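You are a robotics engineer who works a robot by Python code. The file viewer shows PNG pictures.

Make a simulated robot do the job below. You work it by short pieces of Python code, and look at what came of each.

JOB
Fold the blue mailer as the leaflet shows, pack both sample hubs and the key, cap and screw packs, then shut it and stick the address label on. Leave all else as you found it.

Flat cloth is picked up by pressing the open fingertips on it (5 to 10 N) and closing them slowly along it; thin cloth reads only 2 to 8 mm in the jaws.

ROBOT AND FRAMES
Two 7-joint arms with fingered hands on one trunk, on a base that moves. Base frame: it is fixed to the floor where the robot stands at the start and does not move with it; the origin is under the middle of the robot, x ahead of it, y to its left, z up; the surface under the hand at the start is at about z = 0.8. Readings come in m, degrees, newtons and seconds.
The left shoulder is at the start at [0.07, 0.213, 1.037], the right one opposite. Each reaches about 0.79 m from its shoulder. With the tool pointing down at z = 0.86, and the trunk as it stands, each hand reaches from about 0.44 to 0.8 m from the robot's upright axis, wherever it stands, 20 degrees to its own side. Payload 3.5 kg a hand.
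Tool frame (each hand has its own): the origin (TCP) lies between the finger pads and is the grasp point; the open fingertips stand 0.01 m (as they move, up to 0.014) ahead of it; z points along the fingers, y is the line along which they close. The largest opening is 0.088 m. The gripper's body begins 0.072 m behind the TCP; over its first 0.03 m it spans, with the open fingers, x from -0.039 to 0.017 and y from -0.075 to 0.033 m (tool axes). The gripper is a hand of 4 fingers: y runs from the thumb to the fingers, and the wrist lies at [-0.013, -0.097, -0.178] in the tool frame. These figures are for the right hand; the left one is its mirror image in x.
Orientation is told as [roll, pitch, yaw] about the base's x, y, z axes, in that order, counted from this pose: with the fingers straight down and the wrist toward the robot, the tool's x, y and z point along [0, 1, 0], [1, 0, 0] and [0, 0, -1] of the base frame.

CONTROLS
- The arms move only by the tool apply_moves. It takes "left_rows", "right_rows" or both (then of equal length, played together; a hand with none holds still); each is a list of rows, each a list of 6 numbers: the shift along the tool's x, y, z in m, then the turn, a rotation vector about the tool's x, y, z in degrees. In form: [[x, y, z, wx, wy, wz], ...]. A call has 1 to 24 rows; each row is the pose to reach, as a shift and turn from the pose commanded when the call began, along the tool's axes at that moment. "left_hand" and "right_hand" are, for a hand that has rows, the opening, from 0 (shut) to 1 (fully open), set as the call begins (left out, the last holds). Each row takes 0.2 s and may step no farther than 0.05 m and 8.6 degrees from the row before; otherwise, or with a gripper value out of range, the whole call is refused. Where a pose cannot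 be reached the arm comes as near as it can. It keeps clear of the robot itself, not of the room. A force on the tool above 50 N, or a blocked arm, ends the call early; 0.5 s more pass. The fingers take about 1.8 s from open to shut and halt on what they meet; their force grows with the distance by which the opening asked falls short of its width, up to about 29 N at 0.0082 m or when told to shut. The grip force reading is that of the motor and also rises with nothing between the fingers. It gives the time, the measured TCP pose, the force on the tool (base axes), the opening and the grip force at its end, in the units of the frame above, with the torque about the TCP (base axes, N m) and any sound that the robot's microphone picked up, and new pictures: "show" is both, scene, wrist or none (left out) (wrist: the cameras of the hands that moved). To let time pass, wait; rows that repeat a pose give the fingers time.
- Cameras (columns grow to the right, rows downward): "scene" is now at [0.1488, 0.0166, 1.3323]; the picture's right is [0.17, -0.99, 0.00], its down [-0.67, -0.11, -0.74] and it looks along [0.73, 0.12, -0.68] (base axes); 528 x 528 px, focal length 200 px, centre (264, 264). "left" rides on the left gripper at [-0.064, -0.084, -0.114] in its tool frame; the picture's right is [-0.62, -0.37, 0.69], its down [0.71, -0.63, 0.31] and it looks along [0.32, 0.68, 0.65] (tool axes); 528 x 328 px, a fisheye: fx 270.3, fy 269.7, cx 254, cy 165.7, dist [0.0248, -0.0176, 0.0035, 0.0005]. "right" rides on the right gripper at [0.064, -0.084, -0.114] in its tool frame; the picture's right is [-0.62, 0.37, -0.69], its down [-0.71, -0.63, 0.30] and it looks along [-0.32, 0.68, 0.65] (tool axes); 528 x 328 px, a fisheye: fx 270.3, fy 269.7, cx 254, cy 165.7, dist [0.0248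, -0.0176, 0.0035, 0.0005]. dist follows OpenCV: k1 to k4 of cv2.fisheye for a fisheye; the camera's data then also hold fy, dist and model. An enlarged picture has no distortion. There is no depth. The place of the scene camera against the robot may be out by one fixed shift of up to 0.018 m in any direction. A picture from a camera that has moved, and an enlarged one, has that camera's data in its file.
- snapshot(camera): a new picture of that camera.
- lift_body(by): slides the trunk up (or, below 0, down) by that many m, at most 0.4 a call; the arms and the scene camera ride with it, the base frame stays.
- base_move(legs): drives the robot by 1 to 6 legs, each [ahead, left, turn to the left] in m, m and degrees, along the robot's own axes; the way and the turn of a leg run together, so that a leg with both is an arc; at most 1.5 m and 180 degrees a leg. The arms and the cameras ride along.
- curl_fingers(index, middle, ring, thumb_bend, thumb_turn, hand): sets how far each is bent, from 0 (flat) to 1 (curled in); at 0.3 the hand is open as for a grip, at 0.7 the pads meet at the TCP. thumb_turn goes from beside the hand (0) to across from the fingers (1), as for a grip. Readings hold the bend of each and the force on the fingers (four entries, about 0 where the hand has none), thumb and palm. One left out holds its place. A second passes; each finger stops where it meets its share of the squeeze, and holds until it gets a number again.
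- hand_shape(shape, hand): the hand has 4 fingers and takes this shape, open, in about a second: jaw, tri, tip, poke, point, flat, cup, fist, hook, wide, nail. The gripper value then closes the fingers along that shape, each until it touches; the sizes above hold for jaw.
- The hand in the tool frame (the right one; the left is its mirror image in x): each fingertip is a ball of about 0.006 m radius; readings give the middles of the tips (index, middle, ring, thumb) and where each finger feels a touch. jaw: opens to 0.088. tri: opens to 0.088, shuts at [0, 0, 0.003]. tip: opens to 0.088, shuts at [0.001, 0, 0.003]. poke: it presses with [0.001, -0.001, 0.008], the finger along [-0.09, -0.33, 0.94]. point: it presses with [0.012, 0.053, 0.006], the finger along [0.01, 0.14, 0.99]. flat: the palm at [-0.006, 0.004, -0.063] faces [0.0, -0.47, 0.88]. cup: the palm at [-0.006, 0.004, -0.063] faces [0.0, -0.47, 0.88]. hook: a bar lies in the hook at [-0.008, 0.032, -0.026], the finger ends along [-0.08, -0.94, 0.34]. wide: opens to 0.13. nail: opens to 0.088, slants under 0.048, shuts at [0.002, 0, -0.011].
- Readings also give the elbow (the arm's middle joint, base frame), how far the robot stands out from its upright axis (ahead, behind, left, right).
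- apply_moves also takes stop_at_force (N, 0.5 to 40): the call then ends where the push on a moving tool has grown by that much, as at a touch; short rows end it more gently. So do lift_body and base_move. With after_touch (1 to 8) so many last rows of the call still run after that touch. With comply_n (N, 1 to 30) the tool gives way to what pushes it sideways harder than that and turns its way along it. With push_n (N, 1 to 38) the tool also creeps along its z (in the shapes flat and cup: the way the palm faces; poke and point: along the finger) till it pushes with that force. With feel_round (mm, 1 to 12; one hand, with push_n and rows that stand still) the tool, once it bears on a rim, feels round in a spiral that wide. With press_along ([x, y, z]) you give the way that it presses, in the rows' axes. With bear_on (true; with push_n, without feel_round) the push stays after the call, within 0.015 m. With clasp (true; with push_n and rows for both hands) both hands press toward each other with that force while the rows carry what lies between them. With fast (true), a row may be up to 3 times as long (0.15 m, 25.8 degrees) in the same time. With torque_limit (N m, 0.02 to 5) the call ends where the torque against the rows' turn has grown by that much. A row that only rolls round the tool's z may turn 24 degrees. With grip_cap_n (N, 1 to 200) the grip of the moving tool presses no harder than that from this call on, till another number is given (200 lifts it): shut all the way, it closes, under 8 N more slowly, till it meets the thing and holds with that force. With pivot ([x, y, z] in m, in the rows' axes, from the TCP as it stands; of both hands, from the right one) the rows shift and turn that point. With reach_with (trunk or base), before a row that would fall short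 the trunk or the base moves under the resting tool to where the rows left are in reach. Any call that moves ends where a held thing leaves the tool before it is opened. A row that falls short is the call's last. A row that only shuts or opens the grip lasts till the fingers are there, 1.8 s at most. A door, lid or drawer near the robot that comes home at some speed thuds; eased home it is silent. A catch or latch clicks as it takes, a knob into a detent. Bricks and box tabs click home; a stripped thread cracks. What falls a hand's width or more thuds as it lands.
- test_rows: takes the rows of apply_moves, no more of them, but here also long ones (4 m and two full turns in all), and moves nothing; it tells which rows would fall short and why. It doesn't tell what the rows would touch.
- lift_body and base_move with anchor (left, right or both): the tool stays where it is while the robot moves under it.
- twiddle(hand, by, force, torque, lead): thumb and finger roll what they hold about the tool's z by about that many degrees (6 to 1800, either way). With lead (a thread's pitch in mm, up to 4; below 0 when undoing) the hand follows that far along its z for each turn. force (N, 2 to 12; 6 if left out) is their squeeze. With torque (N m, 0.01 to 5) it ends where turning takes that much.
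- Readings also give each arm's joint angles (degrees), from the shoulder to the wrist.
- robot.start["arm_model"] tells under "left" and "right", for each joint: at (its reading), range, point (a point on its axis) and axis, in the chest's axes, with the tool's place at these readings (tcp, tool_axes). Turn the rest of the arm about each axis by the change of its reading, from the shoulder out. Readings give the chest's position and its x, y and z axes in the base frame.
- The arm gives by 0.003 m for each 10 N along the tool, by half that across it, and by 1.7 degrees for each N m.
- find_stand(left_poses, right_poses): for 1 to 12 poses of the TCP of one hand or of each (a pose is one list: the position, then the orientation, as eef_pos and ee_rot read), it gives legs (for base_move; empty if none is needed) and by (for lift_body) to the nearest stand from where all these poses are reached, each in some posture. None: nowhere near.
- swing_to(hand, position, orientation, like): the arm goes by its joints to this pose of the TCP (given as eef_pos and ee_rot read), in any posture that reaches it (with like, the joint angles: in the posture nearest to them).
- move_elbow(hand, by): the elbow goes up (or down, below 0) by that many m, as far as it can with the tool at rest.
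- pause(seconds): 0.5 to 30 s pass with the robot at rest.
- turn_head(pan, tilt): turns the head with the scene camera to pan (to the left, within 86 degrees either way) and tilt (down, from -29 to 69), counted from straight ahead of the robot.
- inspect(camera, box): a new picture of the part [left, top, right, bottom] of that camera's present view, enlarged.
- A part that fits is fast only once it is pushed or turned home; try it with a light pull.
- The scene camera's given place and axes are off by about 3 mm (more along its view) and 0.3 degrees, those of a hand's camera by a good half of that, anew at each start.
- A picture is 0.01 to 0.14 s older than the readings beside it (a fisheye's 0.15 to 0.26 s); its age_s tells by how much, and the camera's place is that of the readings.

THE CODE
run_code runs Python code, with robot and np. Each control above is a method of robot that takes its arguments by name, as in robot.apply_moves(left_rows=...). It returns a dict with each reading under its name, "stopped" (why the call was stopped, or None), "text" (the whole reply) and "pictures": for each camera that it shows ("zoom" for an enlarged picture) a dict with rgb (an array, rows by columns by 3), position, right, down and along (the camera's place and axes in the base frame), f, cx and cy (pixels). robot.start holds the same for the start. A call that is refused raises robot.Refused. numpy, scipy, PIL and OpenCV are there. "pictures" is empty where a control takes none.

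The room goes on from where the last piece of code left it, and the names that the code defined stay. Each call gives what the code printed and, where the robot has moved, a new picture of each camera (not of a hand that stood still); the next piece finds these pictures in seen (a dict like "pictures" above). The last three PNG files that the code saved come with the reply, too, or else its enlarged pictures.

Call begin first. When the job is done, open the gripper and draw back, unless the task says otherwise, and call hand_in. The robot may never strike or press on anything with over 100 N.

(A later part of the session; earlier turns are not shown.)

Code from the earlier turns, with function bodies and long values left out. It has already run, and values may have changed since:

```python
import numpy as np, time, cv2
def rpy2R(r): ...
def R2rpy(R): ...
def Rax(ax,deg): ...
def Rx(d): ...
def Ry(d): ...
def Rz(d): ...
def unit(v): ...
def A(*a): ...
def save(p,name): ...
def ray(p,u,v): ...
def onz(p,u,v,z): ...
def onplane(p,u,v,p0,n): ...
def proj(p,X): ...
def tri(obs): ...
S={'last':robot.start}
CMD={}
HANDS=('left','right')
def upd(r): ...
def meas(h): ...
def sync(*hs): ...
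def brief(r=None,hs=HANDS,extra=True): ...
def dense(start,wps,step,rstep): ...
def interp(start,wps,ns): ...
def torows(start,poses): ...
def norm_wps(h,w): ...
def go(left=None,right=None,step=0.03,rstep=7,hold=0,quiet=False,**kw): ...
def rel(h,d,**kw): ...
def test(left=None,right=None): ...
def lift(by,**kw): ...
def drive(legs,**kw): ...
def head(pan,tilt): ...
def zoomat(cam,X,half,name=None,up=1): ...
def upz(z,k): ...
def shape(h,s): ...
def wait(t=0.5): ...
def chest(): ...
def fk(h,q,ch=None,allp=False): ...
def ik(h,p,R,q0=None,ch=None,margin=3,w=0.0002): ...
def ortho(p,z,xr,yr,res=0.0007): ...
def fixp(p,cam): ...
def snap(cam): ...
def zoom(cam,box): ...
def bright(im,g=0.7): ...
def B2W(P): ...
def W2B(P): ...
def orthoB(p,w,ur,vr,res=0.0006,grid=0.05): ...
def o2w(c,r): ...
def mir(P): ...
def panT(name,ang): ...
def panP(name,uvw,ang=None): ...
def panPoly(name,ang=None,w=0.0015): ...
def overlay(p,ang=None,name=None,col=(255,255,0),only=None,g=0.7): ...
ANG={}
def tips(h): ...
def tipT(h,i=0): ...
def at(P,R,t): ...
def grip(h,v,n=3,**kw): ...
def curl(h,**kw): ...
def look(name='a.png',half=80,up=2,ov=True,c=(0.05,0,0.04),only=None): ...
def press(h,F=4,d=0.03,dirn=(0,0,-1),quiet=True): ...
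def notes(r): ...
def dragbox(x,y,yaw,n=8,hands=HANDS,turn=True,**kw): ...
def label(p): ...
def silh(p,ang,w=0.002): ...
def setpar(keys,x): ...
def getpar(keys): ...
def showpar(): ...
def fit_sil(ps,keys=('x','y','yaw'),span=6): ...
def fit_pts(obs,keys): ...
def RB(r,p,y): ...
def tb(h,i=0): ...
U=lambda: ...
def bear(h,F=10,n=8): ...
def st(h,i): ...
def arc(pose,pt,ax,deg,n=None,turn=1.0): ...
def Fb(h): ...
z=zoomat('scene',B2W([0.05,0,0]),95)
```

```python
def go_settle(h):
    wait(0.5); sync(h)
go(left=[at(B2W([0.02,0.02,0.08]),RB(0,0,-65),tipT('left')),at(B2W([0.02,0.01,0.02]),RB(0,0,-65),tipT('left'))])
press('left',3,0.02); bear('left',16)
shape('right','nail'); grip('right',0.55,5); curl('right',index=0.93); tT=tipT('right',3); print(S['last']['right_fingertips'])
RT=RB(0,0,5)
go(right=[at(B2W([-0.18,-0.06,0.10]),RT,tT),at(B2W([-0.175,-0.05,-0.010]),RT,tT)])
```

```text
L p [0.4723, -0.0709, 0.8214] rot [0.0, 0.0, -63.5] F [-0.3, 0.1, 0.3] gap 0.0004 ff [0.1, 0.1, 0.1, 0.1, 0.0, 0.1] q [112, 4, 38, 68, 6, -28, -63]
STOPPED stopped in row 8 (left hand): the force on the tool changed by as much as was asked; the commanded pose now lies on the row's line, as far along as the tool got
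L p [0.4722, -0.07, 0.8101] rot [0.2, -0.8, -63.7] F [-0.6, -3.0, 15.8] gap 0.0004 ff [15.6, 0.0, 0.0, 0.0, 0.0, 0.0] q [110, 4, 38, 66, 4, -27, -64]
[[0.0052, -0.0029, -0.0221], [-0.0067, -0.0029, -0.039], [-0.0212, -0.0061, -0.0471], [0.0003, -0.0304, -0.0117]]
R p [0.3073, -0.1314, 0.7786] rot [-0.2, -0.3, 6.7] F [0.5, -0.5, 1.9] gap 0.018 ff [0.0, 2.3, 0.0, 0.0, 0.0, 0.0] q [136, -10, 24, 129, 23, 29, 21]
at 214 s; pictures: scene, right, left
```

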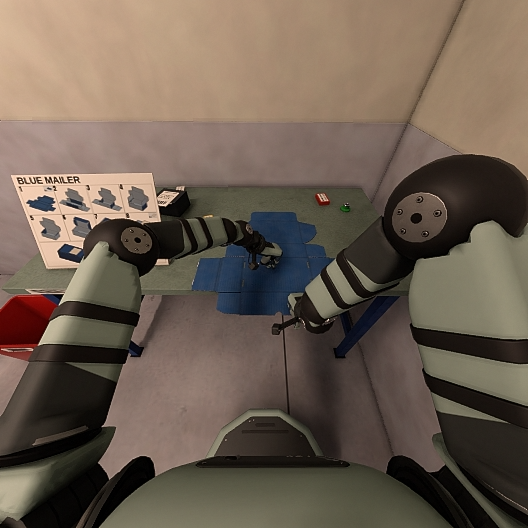

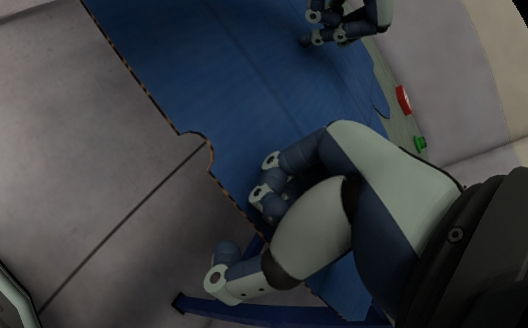

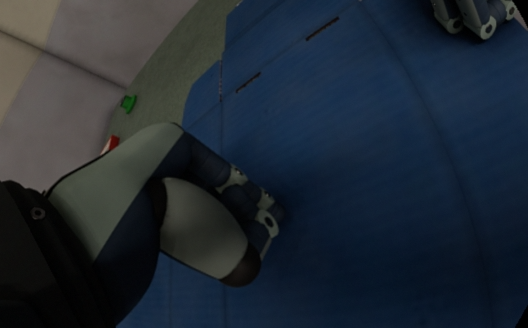

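```python
go(right=[at(B2W([-0.175,-0.05,-0.010]),RB(0,-35,5),tT),at(B2W([-0.143,-0.05,-0.010]),RB(0,-35,5),tT)],step=0.01)
def ptF(th,r=0.066,v=-0.05,off=0.0075):
    t=np.radians(th); return B2W([-0.077-r*np.cos(t)-off*np.sin(t),v,0.0015+r*np.sin(t)-off*np.cos(t)])
def logF(th):
    t=np.radians(th); F=Fb('right'); print(th,'Ft',round(float(-F@A(np.sin(t),0,np.cos(t))),2),end=' '); st('right',3)
for th in range(0,91,10):
    go(right=at(ptF(th),RB(0,-35+th*35/90,5),tT),step=0.006,hold=2,quiet=True); logF(th)
ANG['F']=90; z=look()
```

```text
!! off right [-0.0333 -0.0001 -0.0076] 13.1
R p [0.3065, -0.1331, 0.7903] rot [-0.3, -21.9, 6.8] F [0.2, -0.4, -0.3] gap 0.018 ff [0.0, 0.0, 0.0, 0.1, 0.0, 0.0] q [120, -21, 32, 136, 75, 56, 70]
  >> right hand out of reach, approached as far as the arm can: row 4 (row 4: the arm would meet the robot's body; short by 0.003 m and 6.0 degrees)
  !! off right [-0.0306 -0.0004 -0.0111] 12.5
  >> right hand out of reach, approached as far as the arm can: row 1 (row 1: the arm would meet the robot's body; short by 0.004 m and 2.0 degrees)
0 Ft 0.2 [-0.1746 -0.0498 -0.01  ] F [ 0.1 -0.3 -0.2] [0.1, 0.0, 0.0, 0.0, 0.0, 0.1] 
  !! off right [-0.0222  0.0022 -0.0136] 6.3
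  >> right hand out of reach, approached as far as the arm can: row 3 (row 3: the arm would meet the robot's body; short by 0.005 m and 1.0 degrees)
10 Ft 1.1 [-0.1658 -0.0473 -0.0044] F [-0.1  1.1 -1.1] [0.1, 0.0, 0.0, 0.0, 0.1, 0.0] 
20 Ft 3.42 [-0.1458 -0.0535  0.0135] F [-8.  -1.8 -0.7] [0.0, 0.0, 0.0, 0.0, 11.4, 0.1]  [-, -, -, [0.0011, -0.03, -0.0057]]
30 Ft 4.58 [-0.1417 -0.0542  0.0234] F [-7.2 -1.5 -1.1] [0.1, 0.0, 0.0, 0.1, 10.4, 0.1]  [-, -, -, [0.0024, -0.0313, -0.0048]]
40 Ft 6.07 [-0.1387 -0.0543  0.0341] F [-7.7 -0.7 -1.5] [0.0, 0.1, 0.0, 0.0, 9.5, 0.0]  [-, -, -, [0.0019, -0.031, -0.004]]
50 Ft 6.51 [-0.1296 -0.0555  0.044 ] F [-8.2 -2.  -0.4] [0.0, 0.0, 0.0, 0.0, 10.4, 0.0]  [-, -, -, [-0.0002, -0.031, -0.0047]]
60 Ft 7.36 [-0.1218 -0.0544  0.0508] F [-9.2 -2.   1.1] [0.0, 0.0, 0.1, 0.1, 11.0, 0.0]  [-, -, -, [-0.0017, -0.0308, -0.0047]]
70 Ft 8.24 [-0.1126 -0.0538  0.059 ] F [-10.4  -2.    4.4] [0.0, 0.1, 0.1, 0.0, 13.4, 0.0]  [-, -, -, [-0.001, -0.0305, -0.0048]]
80 Ft 10.18 [-0.1032 -0.0544  0.0655] F [-11.9  -2.2   9. ] [0.0, 0.0, 0.0, 0.1, 17.8, 0.1]  [-, -, -, [-0.0014, -0.0312, -0.0049]]
90 Ft 13.17 [-0.0941 -0.0523  0.0726] F [-13.2  -2.2  16.7] [0.1, 0.1, 0.0, 0.1, 24.8, 0.0]  [-, -, -, [-0.0004, -0.0314, -0.0043]]
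at 228 s; pictures: scene, right, a.png
```

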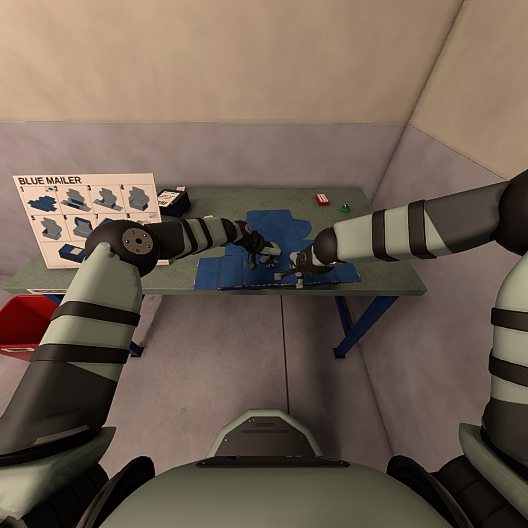

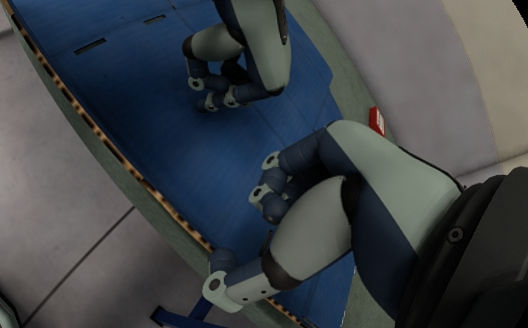

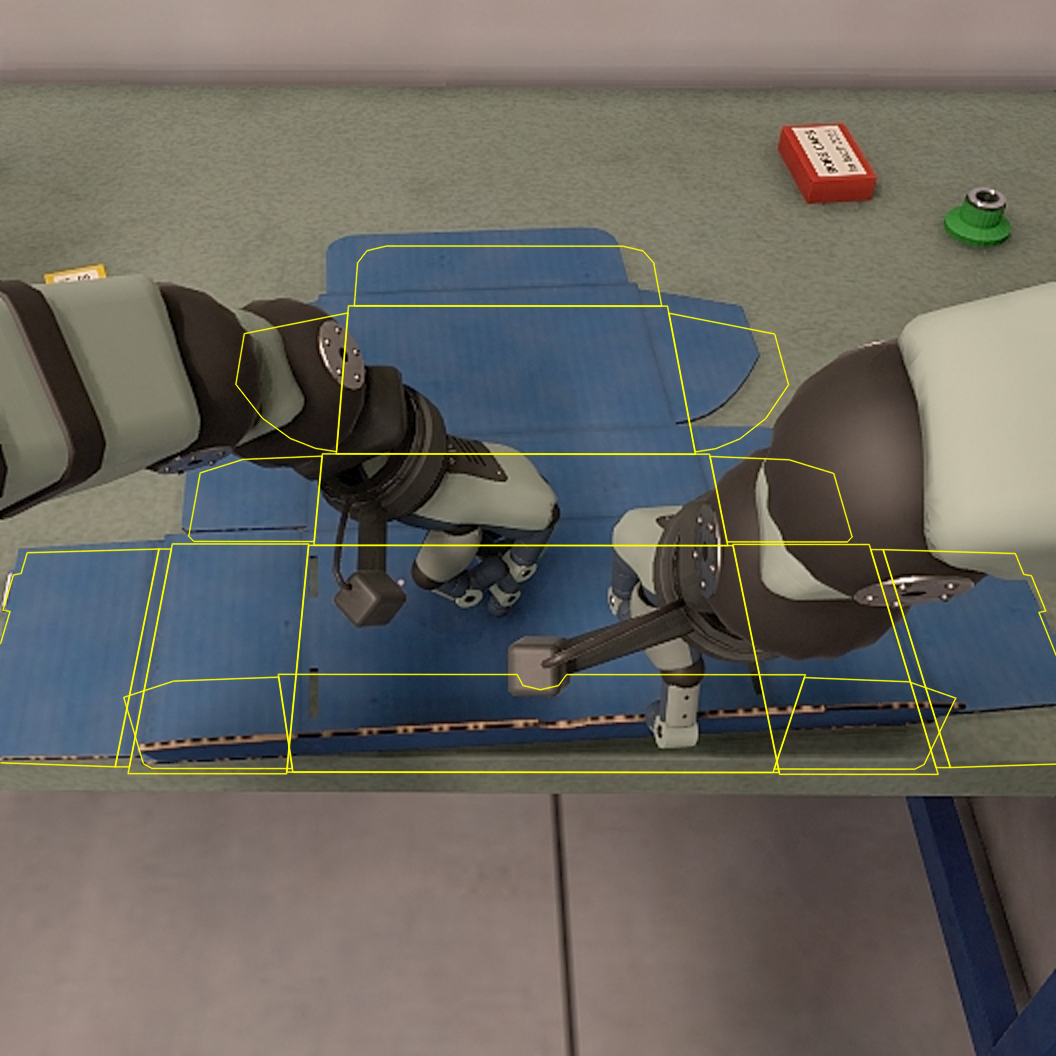

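```python
ANG['F']=55
z=zoomat('scene',B2W([0.05,0,0.04]),95); fit_sil(z)
zz=look(ov=False); 
fit_pts([(zz,'F',(-0.154,0.1175),(292,735)),(zz,'F',(-0.154,-0.1175),(825,709))],('F',))
rel('right',U()@A(-0.02,0,0.008),step=0.004); rel('right',U()@A(-0.02,0,0.02),step=0.01)
wait(1)
z=look()
```

```text
{'x': 0.4697, 'y': -0.0825, 'yaw': 5.1884} {'F': 55.0}
{'x': 0.4697, 'y': -0.0825, 'yaw': 5.1884} {'F': 66.6}
res [ 7.5  0.4  0.7 -0.6]
R p [0.3768, -0.1366, 0.8639] rot [0.0, -0.2, 6.4] F [0.5, -0.5, 0.4] gap 0.018 ff [0.1, 0.0, 0.1, 0.1, 0.0, 0.0] q [137, 12, 39, 117, 38, 11, 1]
R p [0.3567, -0.1389, 0.8831] rot [0.0, -0.1, 6.4] F [0.4, -0.7, 0.1] gap 0.018 ff [0.0, 0.0, 0.0, 0.1, 0.0, 0.0] q [142, 13, 40, 122, 40, 10, 4]
at 231 s; pictures: scene, right, a.png
```

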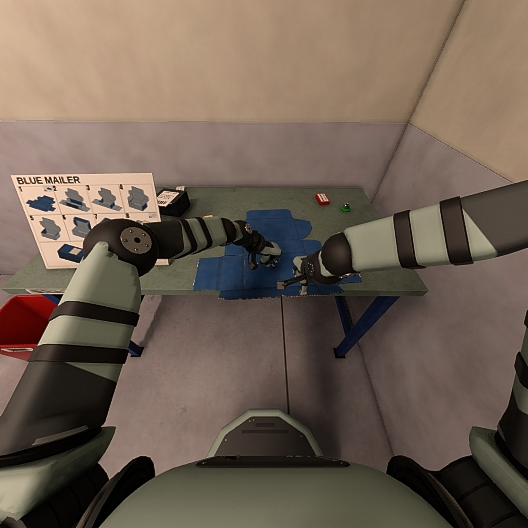

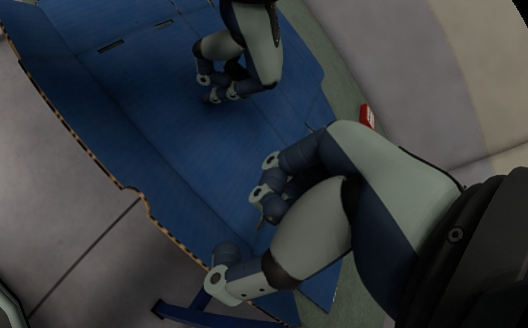

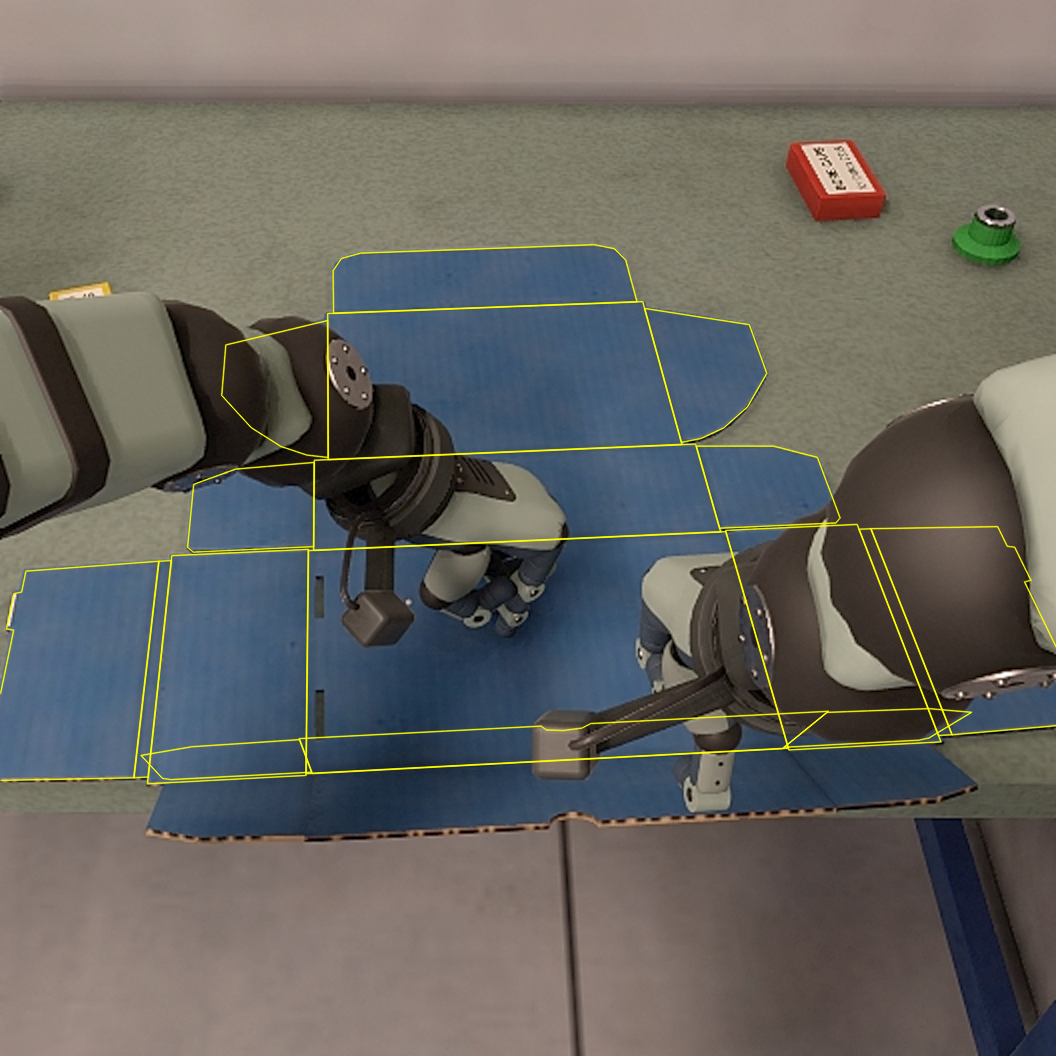

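```python
fit_pts([(z,'F',(-0.154,0.1175),(305,839)),(z,'F',(-0.154,-0.1175),(836,810))],('F',))
class Abort(Exception): pass
def g(maxF=None,**kw):
    kw.setdefault('quiet',True)
    r=go(**kw)
    if 'out of reach' in r['text'] or (r.get('stopped') and not kw.get('stop_at_force')): brief(r); raise Abort('short/stopped')
    if maxF:
        for h in HANDS:
            if h in kw and np.linalg.norm(r[h+'_contact_force'])>maxF: brief(r); raise Abort('force')
    return r
a0=ANG['F']
g(right=[at(ptF(a0,0.10,off=-0.02),RB(0,-15,5),tT),at(ptF(a0,0.092,off=0.011),RB(0,-15,5),tT),at(ptF(a0,0.066,off=0.011),RB(0,-15,5),tT)],step=0.008,maxF=4); st('right',3)
for th in range(40,121,10):
    g(right=at(ptF(th),RB(0,min(0,-15+(th-40)*0.3),5),tT),step=0.006,hold=2,maxF=10); logF(th)
ANG['F']=120; z=look()
```

```text
{'x': 0.4697, 'y': -0.0825, 'yaw': 5.1884} {'F': 33.4}
res [-1.7  0.1 -2.4 -0.1]
[-0.1399 -0.052   0.0257] F [ 0.5  0.3 -0.5] [0.0, 0.0, 0.1, 0.0, 0.0, 0.0] 
40 Ft 1.47 [-0.1324 -0.0535  0.0354] F [-0.8 -0.2 -1.2] [0.0, 0.0, 0.1, 0.0, 1.2, 0.0]  [-, -, -, [0.0004, -0.0273, -0.0135]]
50 Ft 2.19 [-0.1255 -0.0537  0.0447] F [-0.8  0.  -2.5] [0.0, 0.0, 0.0, 0.1, 2.1, 0.0]  [-, -, -, [-0.0001, -0.0265, -0.0131]]
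60 Ft 3.42 [-0.1194 -0.0523  0.0504] F [-2.2  0.1 -2.9] [0.0, 0.0, 0.0, 0.0, 3.1, 0.0]  [-, -, -, [0.0002, -0.0272, -0.0118]]
70 Ft 3.37 [-0.1095 -0.0525  0.0572] F [-2.6  0.2 -2.7] [0.0, 0.0, 0.0, 0.0, 3.8, 0.1]  [-, -, -, [-0.0001, -0.0283, -0.0121]]
80 Ft 4.28 [-0.0988 -0.0512  0.0616] F [-4.  -1.  -1.8] [0.0, 0.0, 0.0, 0.1, 4.0, 0.0]  [-, -, -, [-0.0003, -0.0278, -0.0108]]
90 Ft 3.28 [-0.0868 -0.0512  0.0635] F [-3.3  0.3 -1.1] [0.0, 0.0, 0.0, 0.0, 3.7, 0.0]  [-, -, -, [-0.0005, -0.0268, -0.0104]]
100 Ft 3.45 [-0.0747 -0.0519  0.0644] F [-3.6  0.  -0.7] [0.0, 0.0, 0.0, 0.0, 3.5, 0.0]  [-, -, -, [0.0001, -0.0269, -0.0101]]
110 Ft 3.66 [-0.0628 -0.0504  0.0631] F [-4.  -0.6 -0.3] [0.0, 0.1, 0.0, 0.0, 3.6, 0.1]  [-, -, -, [-0.0016, -0.0282, -0.0052]]
120 Ft 4.38 [-0.0544 -0.0522  0.0603] F [-4.9 -0.2  0.2] [0.1, 0.0, 0.0, 0.0, 4.1, 0.1]  [-, -, -, [-0.0028, -0.0291, -0.0029]]
at 244 s; pictures: scene, right, a.png
```

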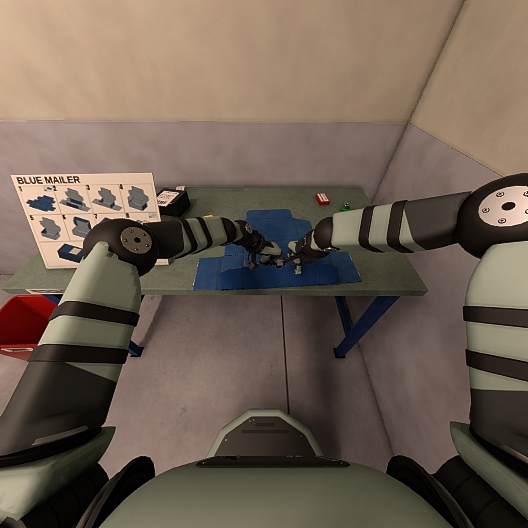

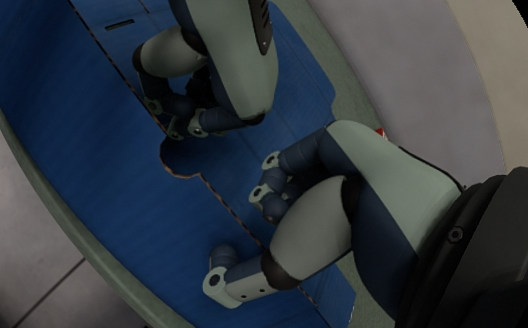

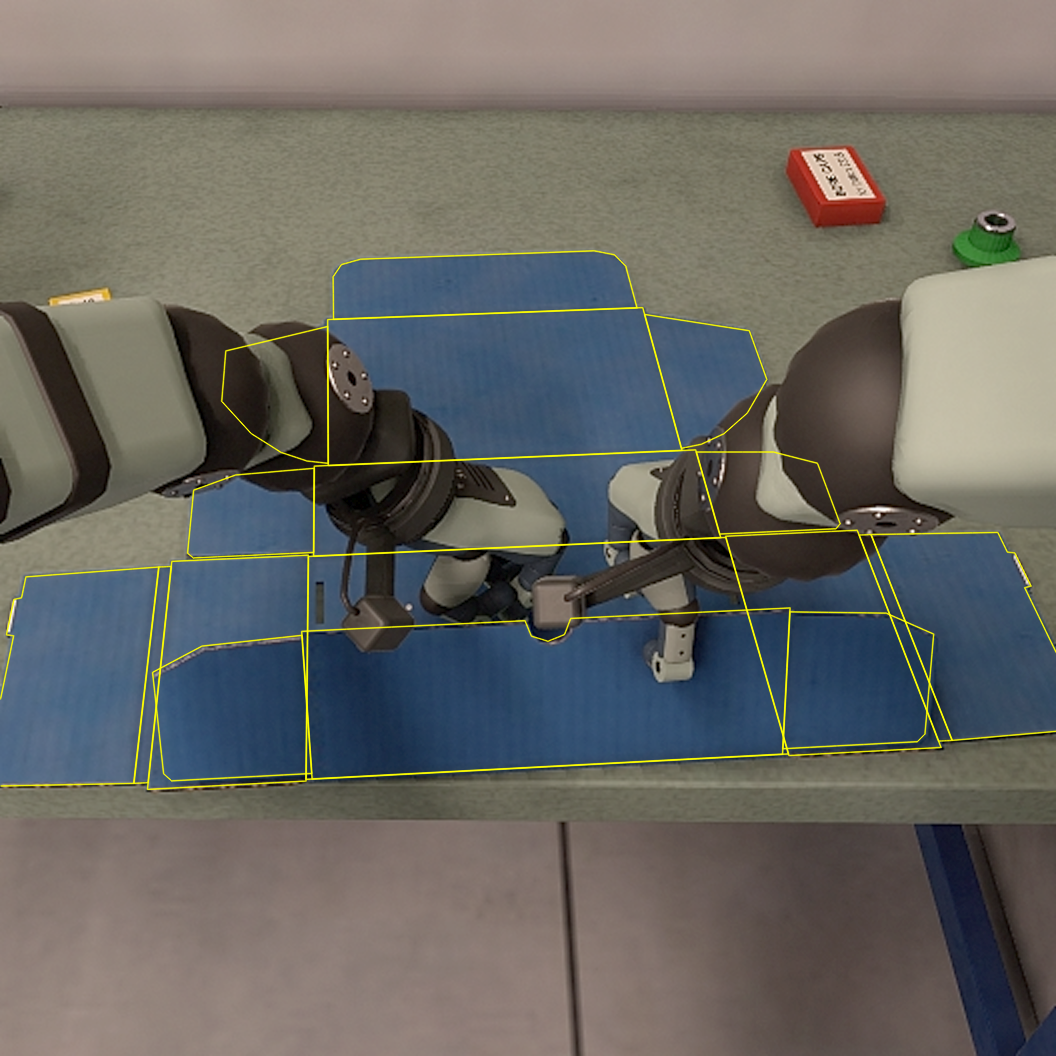

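```python
g(right=[at(ptF(th),RB(0,0,5),tT) for th in (110,100,90,80,72)],step=0.006); wait(2)
ANG['F']=88; z=look(only=['F','eFL','eFR','base'])
```

```text
at 249 s; pictures: scene, right, a.png
```

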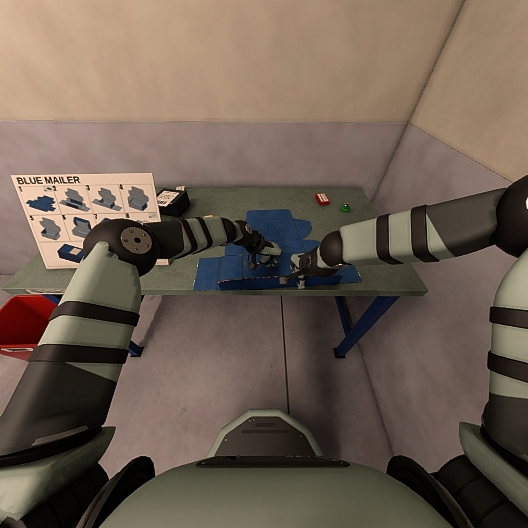

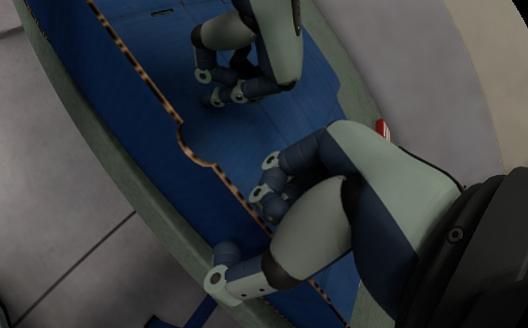

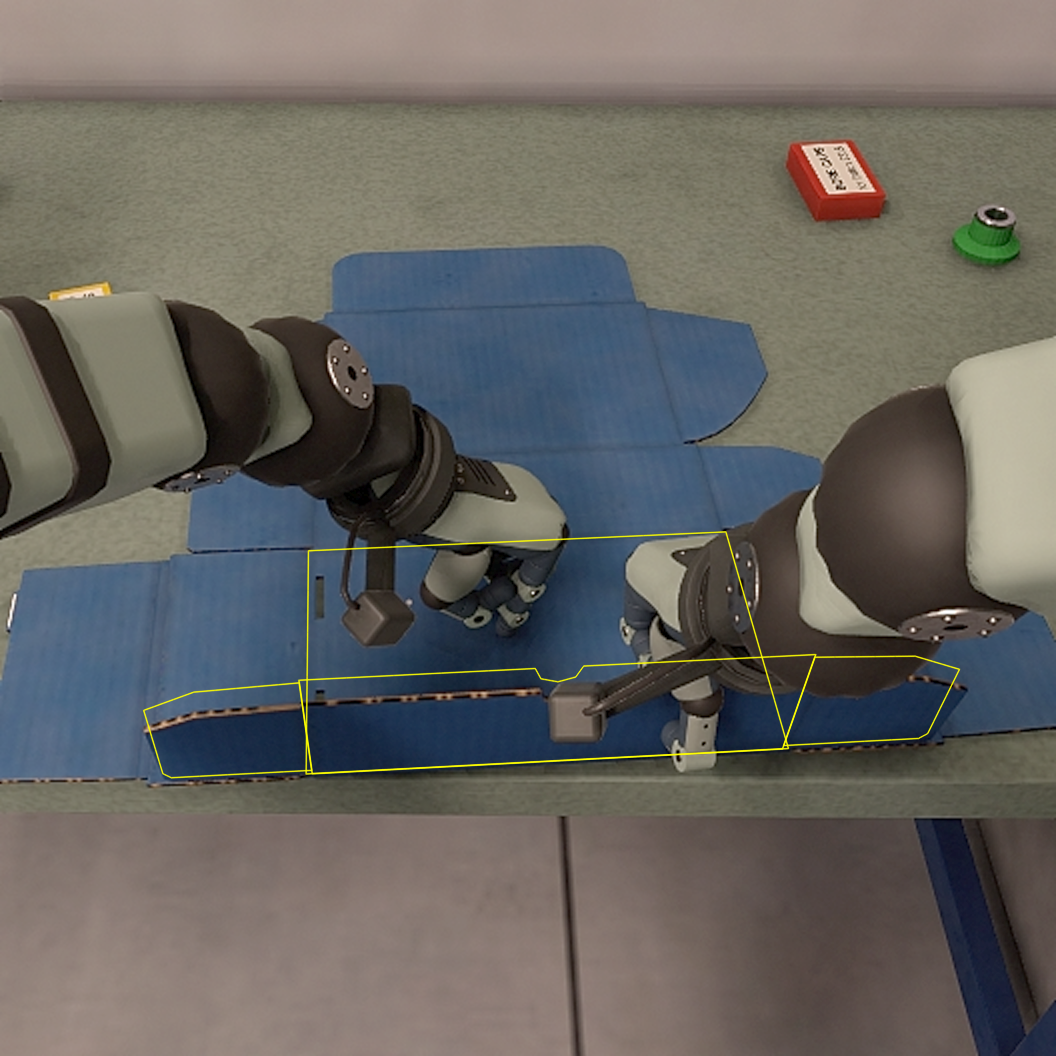

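```python
fit_pts([(z,'F',(-0.154,0.1175),(302,705)),(z,'F',(-0.154,0.011),(543,691))],('F',))
wait(15); z2=look(ov=False)
print('diff after 15 s',np.abs(z2['rgb'][660:740,140:540].astype(float)-z['rgb'][660:740,140:540]).mean())
save(np.vstack([z['rgb'][640:800,120:600],z2['rgb'][640:800,120:600]]),'b.png')
def unbear(h,up=0.02):
    sync(h); r=upd(robot.apply_moves(**{h+'_rows':torows(CMD[h],[(CMD[h][0]+A(0,0,up*f),CMD[h][1]) for f in (0.3,0.6,1,1)])})); sync(h)
unbear('left',0.025)
g(left=at(B2W([0.04,0.015,0.018]),RB(0,0,-70),tipT('left'))); press('left',3,0.02); bear('left',14)
for th in (90,105,120,128,134):
    g(right=at(ptF(th,0.067),RB(0,max(0,th-100)*0.3,5),tT),step=0.006,hold=2,maxF=10); logF(th)
ANG['F']=134; z=look('c.png',only=['F','eFL','eFR','base'])
g(right=[at(ptF(th,0.067),RB(0,0,5),tT) for th in (120,110,100,90,80,72)],step=0.006); wait(2)
ANG['F']=90; z=look(only=['F','eFL','eFR','base'])
```

```text
{'x': 0.4697, 'y': -0.0825, 'yaw': 5.1884} {'F': 78.4}
res [-3.6 -0.7 -5.3  1.3]
diff after 15 s 1.2303645833333334
STOPPED stopped in row 7 (left hand): the force on the tool changed by as much as was asked; the commanded pose now lies on the row's line, as far along as the tool got
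L p [0.5072, -0.0605, 0.8114] rot [0.2, -0.7, -64.6] F [-1.8, -1.1, 15.6] gap 0.0004 ff [15.4, 0.1, 0.0, 0.0, 0.1, 0.0] q [104, 0, 36, 50, 2, -37, -64]
90 Ft 0.96 [-0.0865 -0.0537  0.0663] F [-1.  -0.3 -0.6] [0.0, 0.0, 0.0, 0.1, 0.8, 0.0]  [-, -, -, [-0.0001, -0.0256, -0.011]]
105 Ft 2.27 [-0.0682 -0.0542  0.0659] F [-2.5 -0.1 -0.5] [0.0, 0.0, 0.0, 0.0, 2.0, 0.0]  [-, -, -, [0.0002, -0.0259, -0.0094]]
120 Ft 3.35 [-0.0515 -0.0546  0.0614] F [-3.5 -0.2  0.6] [0.1, 0.1, 0.0, 0.0, 3.4, 0.0]  [-, -, -, [-0.0027, -0.0287, -0.0032]]
128 Ft 3.64 [-0.0444 -0.0539  0.0572] F [-3.5 -0.9  1.4] [0.1, 0.1, 0.0, 0.1, 4.0, 0.0]  [-, -, -, [-0.0023, -0.029, -0.0036]]
134 Ft 4.83 [-0.0378 -0.0543  0.053 ] F [-4.5 -0.5  2.3] [0.1, 0.1, 0.0, 0.1, 4.5, 0.1]  [-, -, -, [-0.0038, -0.0307, -0.0033]]
at 282 s; pictures: scene, left, b.png, c.png, a.png
```

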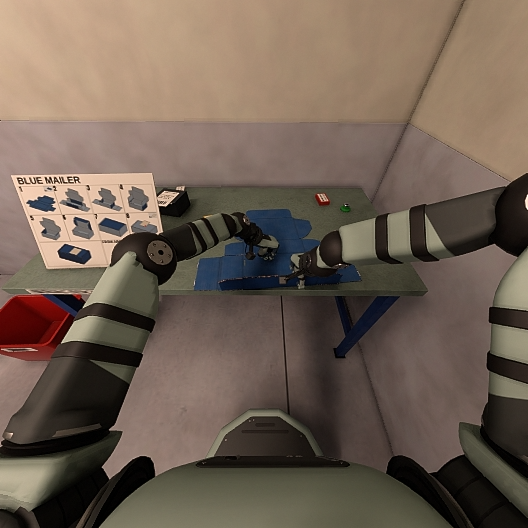

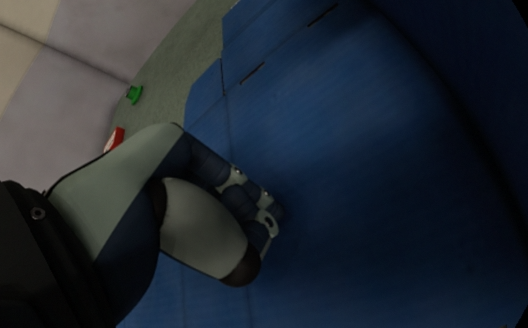

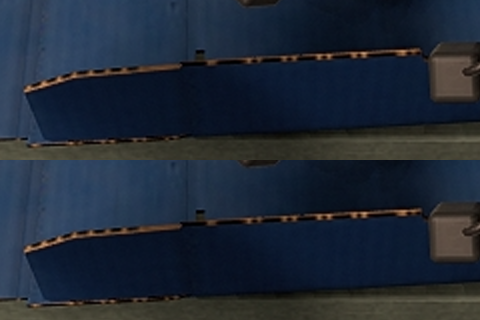

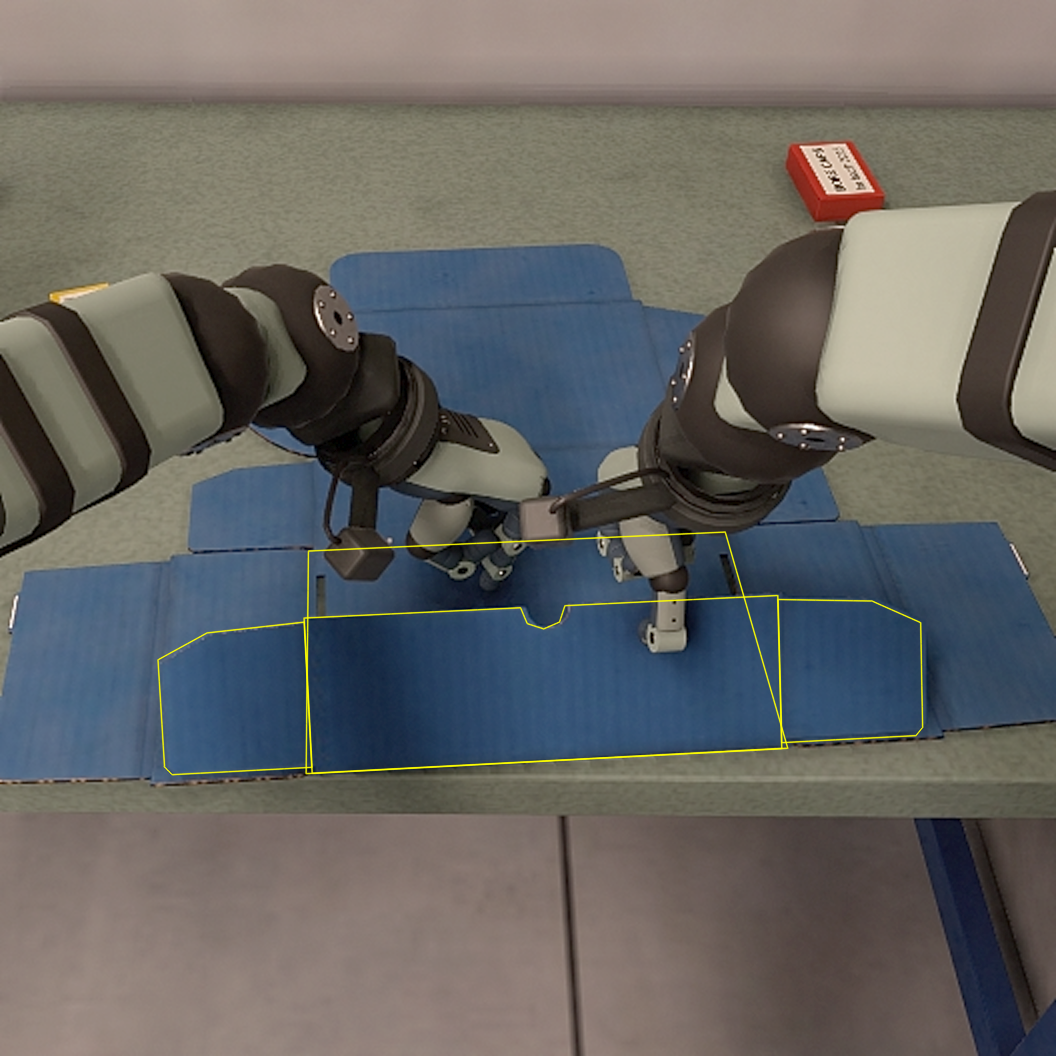

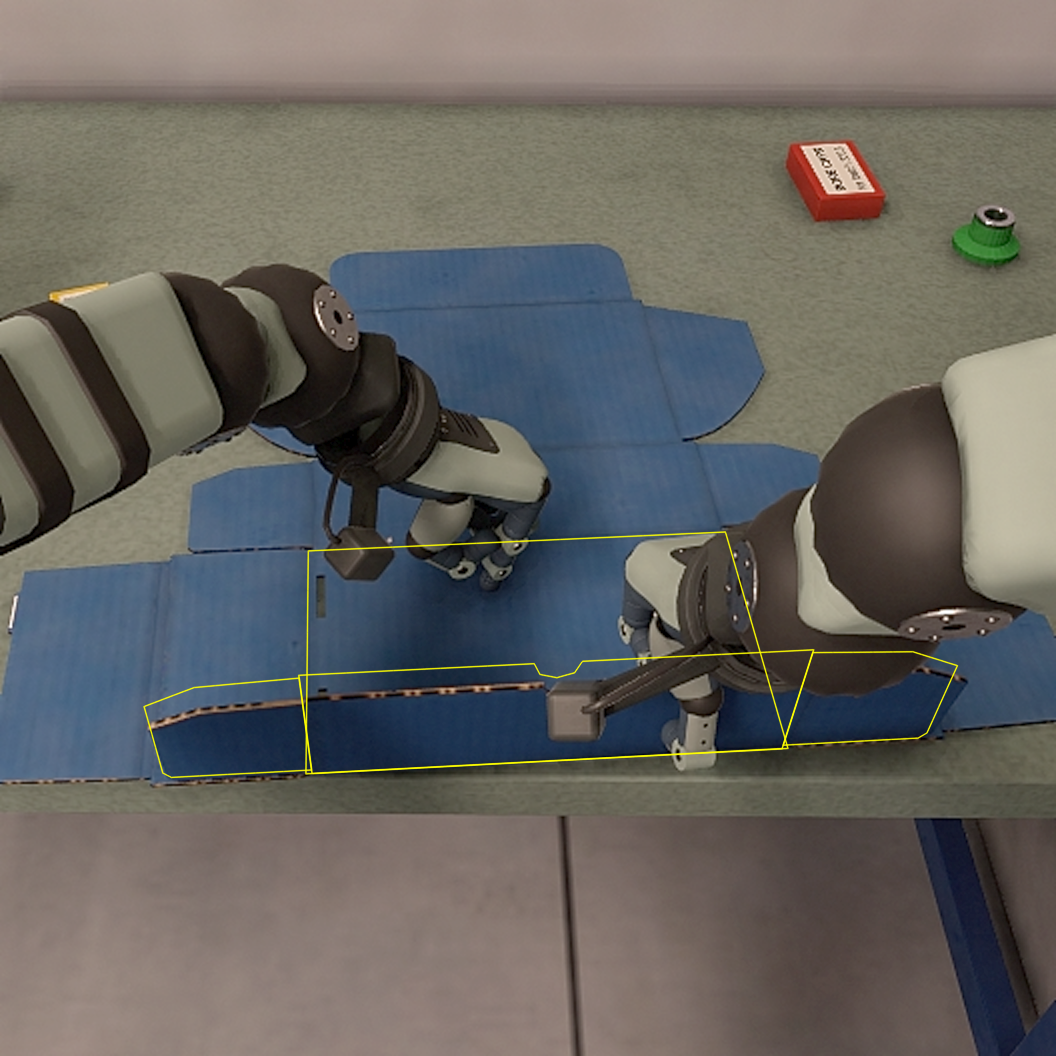

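```python
def brown(p):
    im=p['rgb'].astype(np.float32); s=(im[...,0]-np.maximum(im[...,1]*1.08,im[...,2]))
    return cv2.GaussianBlur(np.clip(s,0,40),(0,0),1.2)
def scan(p,key,segs,rng,Bm=None):
    Bm=brown(p) if Bm is None else Bm; sc=[]
    for a in rng:
        an=dict(ANG); an[key]=a; vals=[]
        for k,p0,p1 in segs:
            P=panP(k,np.linspace((*p0,0.0015),(*p1,0.0015),40),an); uv=proj(p,P).astype(np.float32)
            vals.append(cv2.remap(Bm,uv[None,:,0],uv[None,:,1],cv2.INTER_LINEAR)[0])
        sc.append(np.mean(vals))
    i=int(np.argmax(sc)); ANG[key]=float(rng[i]); return float(rng[i]),round(float(sc[i]),1)
segF=[('F',(-0.154,0.115),(-0.154,0.015)),('F',(-0.154,-0.115),(-0.154,-0.015))]
def measF():
    z=zoomat('scene',B2W([0.05,0,0.04]),90,up=2); fit_sil(z,span=3); return scan(z,'F',segF,np.arange(60,120,0.25))
ANG['F']=80; print(measF())
def foldF(th,hold):
    g(right=[at(ptF(t,0.067),RB(0,max(0,t-100)*0.3,5),tT) for t in list(np.arange(85,th,10))+[th]],step=0.006,hold=2,maxF=12); logF(th)
    if hold: wait(hold); logF(th)
    g(right=[at(ptF(t,0.067),RB(0,max(0,t-100)*0.3,5),tT) for t in list(np.arange(th,72,-10))+[72]],step=0.006); wait(1.5)
    print(measF())
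foldF(134,12)
foldF(150,0)
```

```text
{'x': 0.4704, 'y': -0.0833, 'yaw': 5.7379} {'F': 80.0}
(81.0, 7.9)
134 Ft 4.12 [-0.0399 -0.0524  0.0533] F [-3.8 -0.2  2. ] [0.1, 0.0, 0.0, 0.0, 4.0, 0.0]  [-, -, -, [-0.0016, -0.0292, -0.003]]
134 Ft 3.45 [-0.0392 -0.0529  0.0523] F [-3.2 -0.2  1.7] [0.1, 0.0, 0.0, 0.1, 3.2, 0.1]  [-, -, -, [-0.0018, -0.0293, -0.0033]]
{'x': 0.4707, 'y': -0.0834, 'yaw': 5.7402} {'F': 81.0}
(89.75, 6.8)
L p [0.5085, -0.0572, 0.8122] rot [0.4, -0.8, -64.5] F [-0.5, 1.2, 13.7] gap 0.0004 ff [14.4, 0.1, 0.1, 0.0, 0.0, 0.1] q [104, 0, 36, 49, 2, -38, -65]
R p [0.4762, -0.133, 0.8294] rot [0.1, 15.0, 10.7] F [-10.4, -2.1, 16.4] gap 0.0224 ff [0.1, 0.0, 0.0, 0.1, 19.8, 0.0] q [119, 2, 32, 72, 32, -23, -20]
Traceback (most recent call last):
  File "code37", line 24, in <module>
    foldF(150,0)
    ~~~~~^^^^^^^
  File "code37", line 19, in foldF
    g(right=[at(ptF(t,0.067),RB(0,max(0,t-100)*0.3,5),tT) for t in list(np.arange(85,th,10))+[th]],step=0.006,hold=2,maxF=12); logF(th)
    ~^^^^^^^^^^^^^^^^^^^^^^^^^^^^^^^^^^^^^^^^^^^^^^^^^^^^^^^^^^^^^^^^^^^^^^^^^^^^^^^^^^^^^^^^^^^^^^^^^^^^^^^^^^^^^^^^^^^^^^^^
  File "code34", line 10, in g
    if h in kw and np.linalg.norm(r[h+'_contact_force'])>maxF: brief(r); raise Abort('force')
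                                                                         ^^^^^^^^^^^^^^^^^^^^
Abort: force
at 306 s; pictures: scene, right, 313_zoom.png, 319_zoom.png
```

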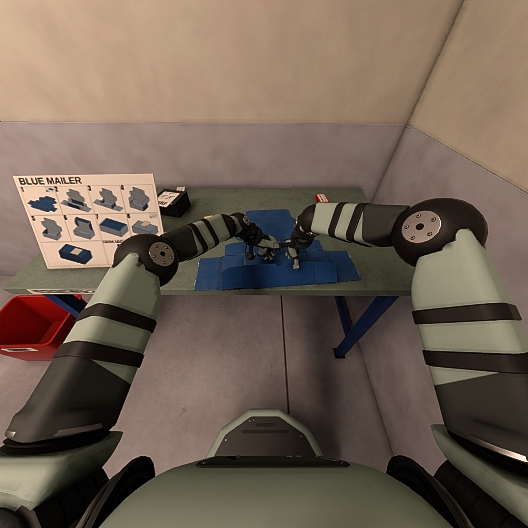

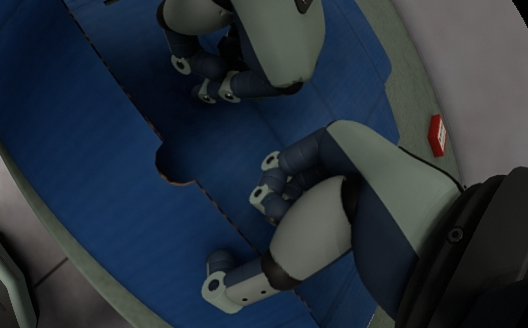

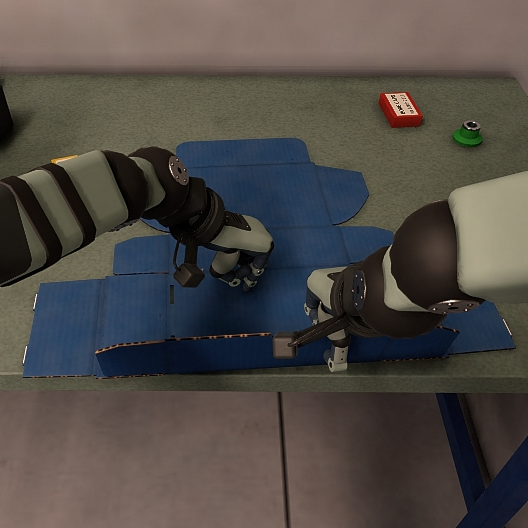

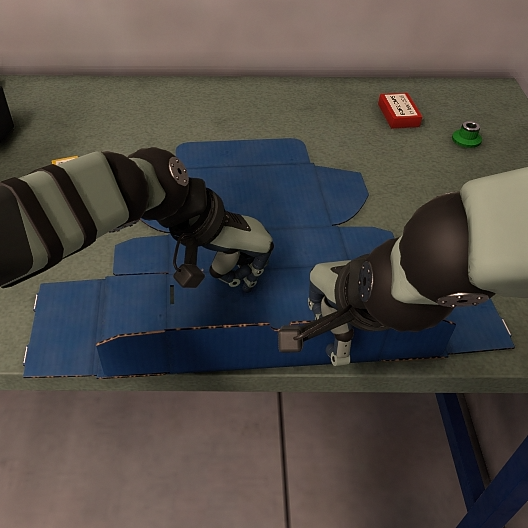

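```python
g(right=[at(ptF(t,0.067),RB(0,max(0,t-100)*0.3,5),tT) for t in (134,124,110,100,90,80,72)],step=0.008); wait(1.5)
print(measF()); wait(10); print(measF())
z=look(only=['F','eFL','eFR','base'])
```

```text
{'x': 0.472, 'y': -0.0838, 'yaw': 6.0359} {'F': 89.8}
(95.5, 5.5)
{'x': 0.4719, 'y': -0.0837, 'yaw': 6.0312} {'F': 95.5}
(95.25, 5.4)
at 321 s; pictures: scene, right, a.png
```

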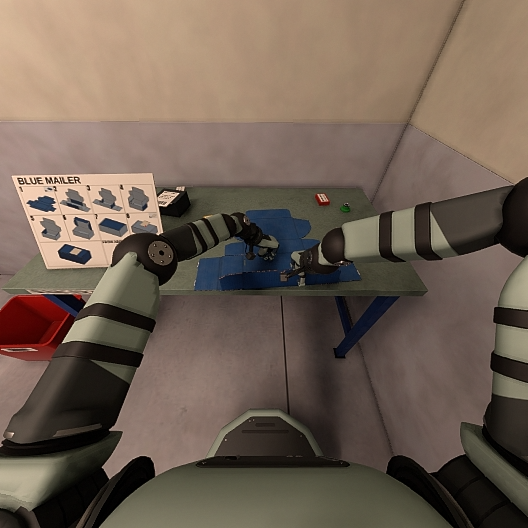

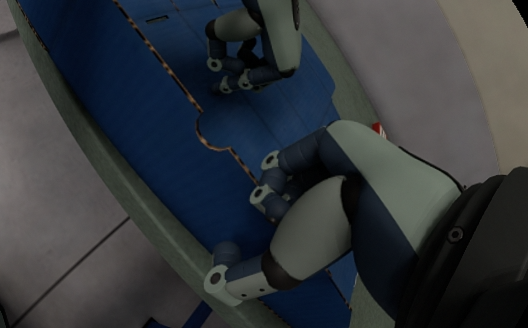

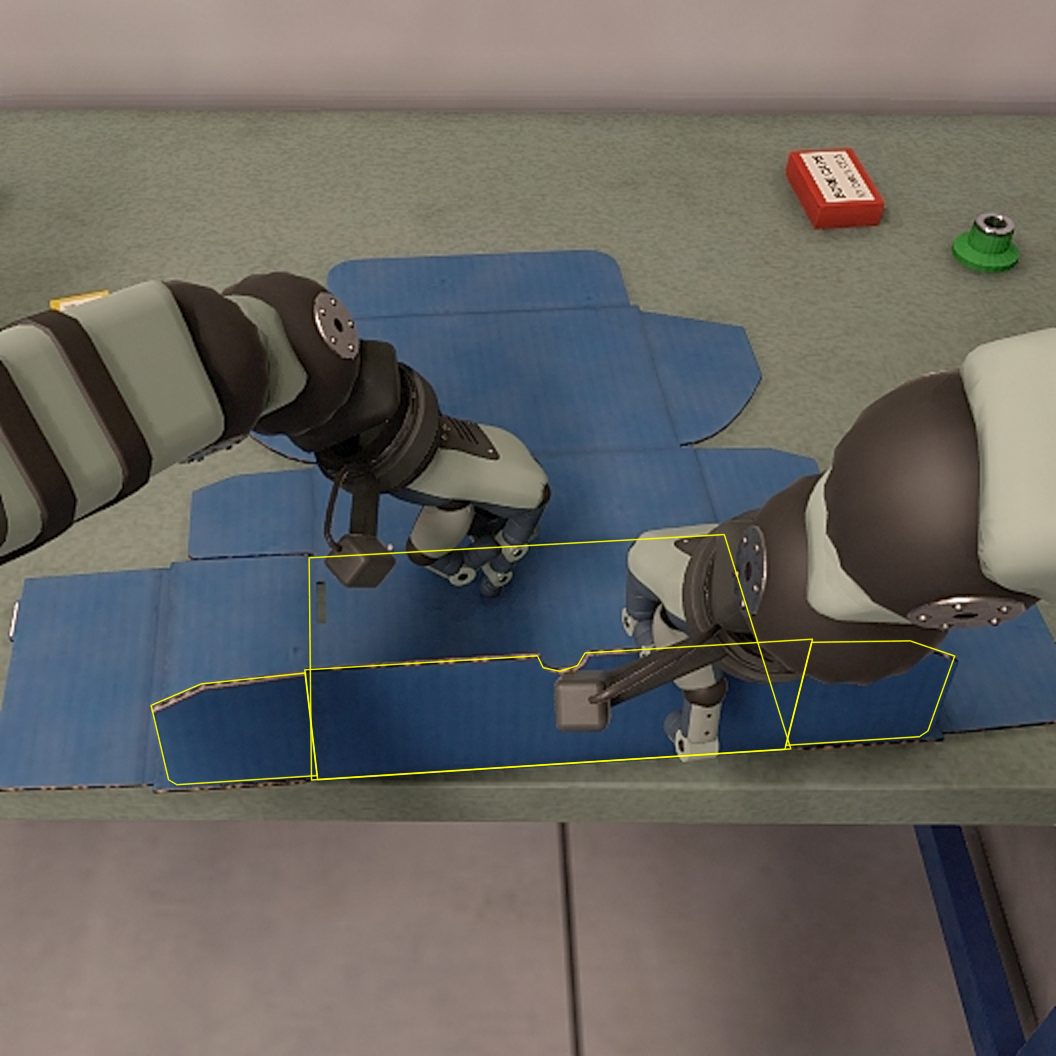

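```python
st('right',3)
g(right=CMD['right'][0]+A(0,0,0.07)); g(right=(B2W([-0.03,-0.26,0.17]),RB(0,0,20)))
print(measF()); z=look(only=['F','eFL','eFR','base']); brief()
```

```text
[-0.1057 -0.0499  0.0672] F [ 1.5 -1.4 12.2] [6.2, 6.4, 0.1, 0.0, 0.0, 0.0]  [[0.0062, 0.0041, -0.0199], [-0.008, 0.0052, -0.0211], -, -]
{'x': 0.4717, 'y': -0.0838, 'yaw': 6.0247} {'F': 95.2}
(97.5, 8.9)
L p [0.5094, -0.0595, 0.8123] rot [0.2, -0.6, -64.5] F [-2.1, 2.1, 15.1] gap 0.0004 ff [15.9, 0.0, 0.1, 0.0, 0.1, 0.1] q [104, 0, 36, 50, 2, -37, -64]
R p [0.4677, -0.3478, 0.9676] rot [0.2, -0.2, 26.3] F [0.0, 0.1, 0.4] gap 0.0182 ff [0.0, 0.0, 0.0, 0.1, 0.1, 0.0] q [145, 37, 20, 86, 21, -29, -56]
at 325 s; pictures: scene, right, a.png
```

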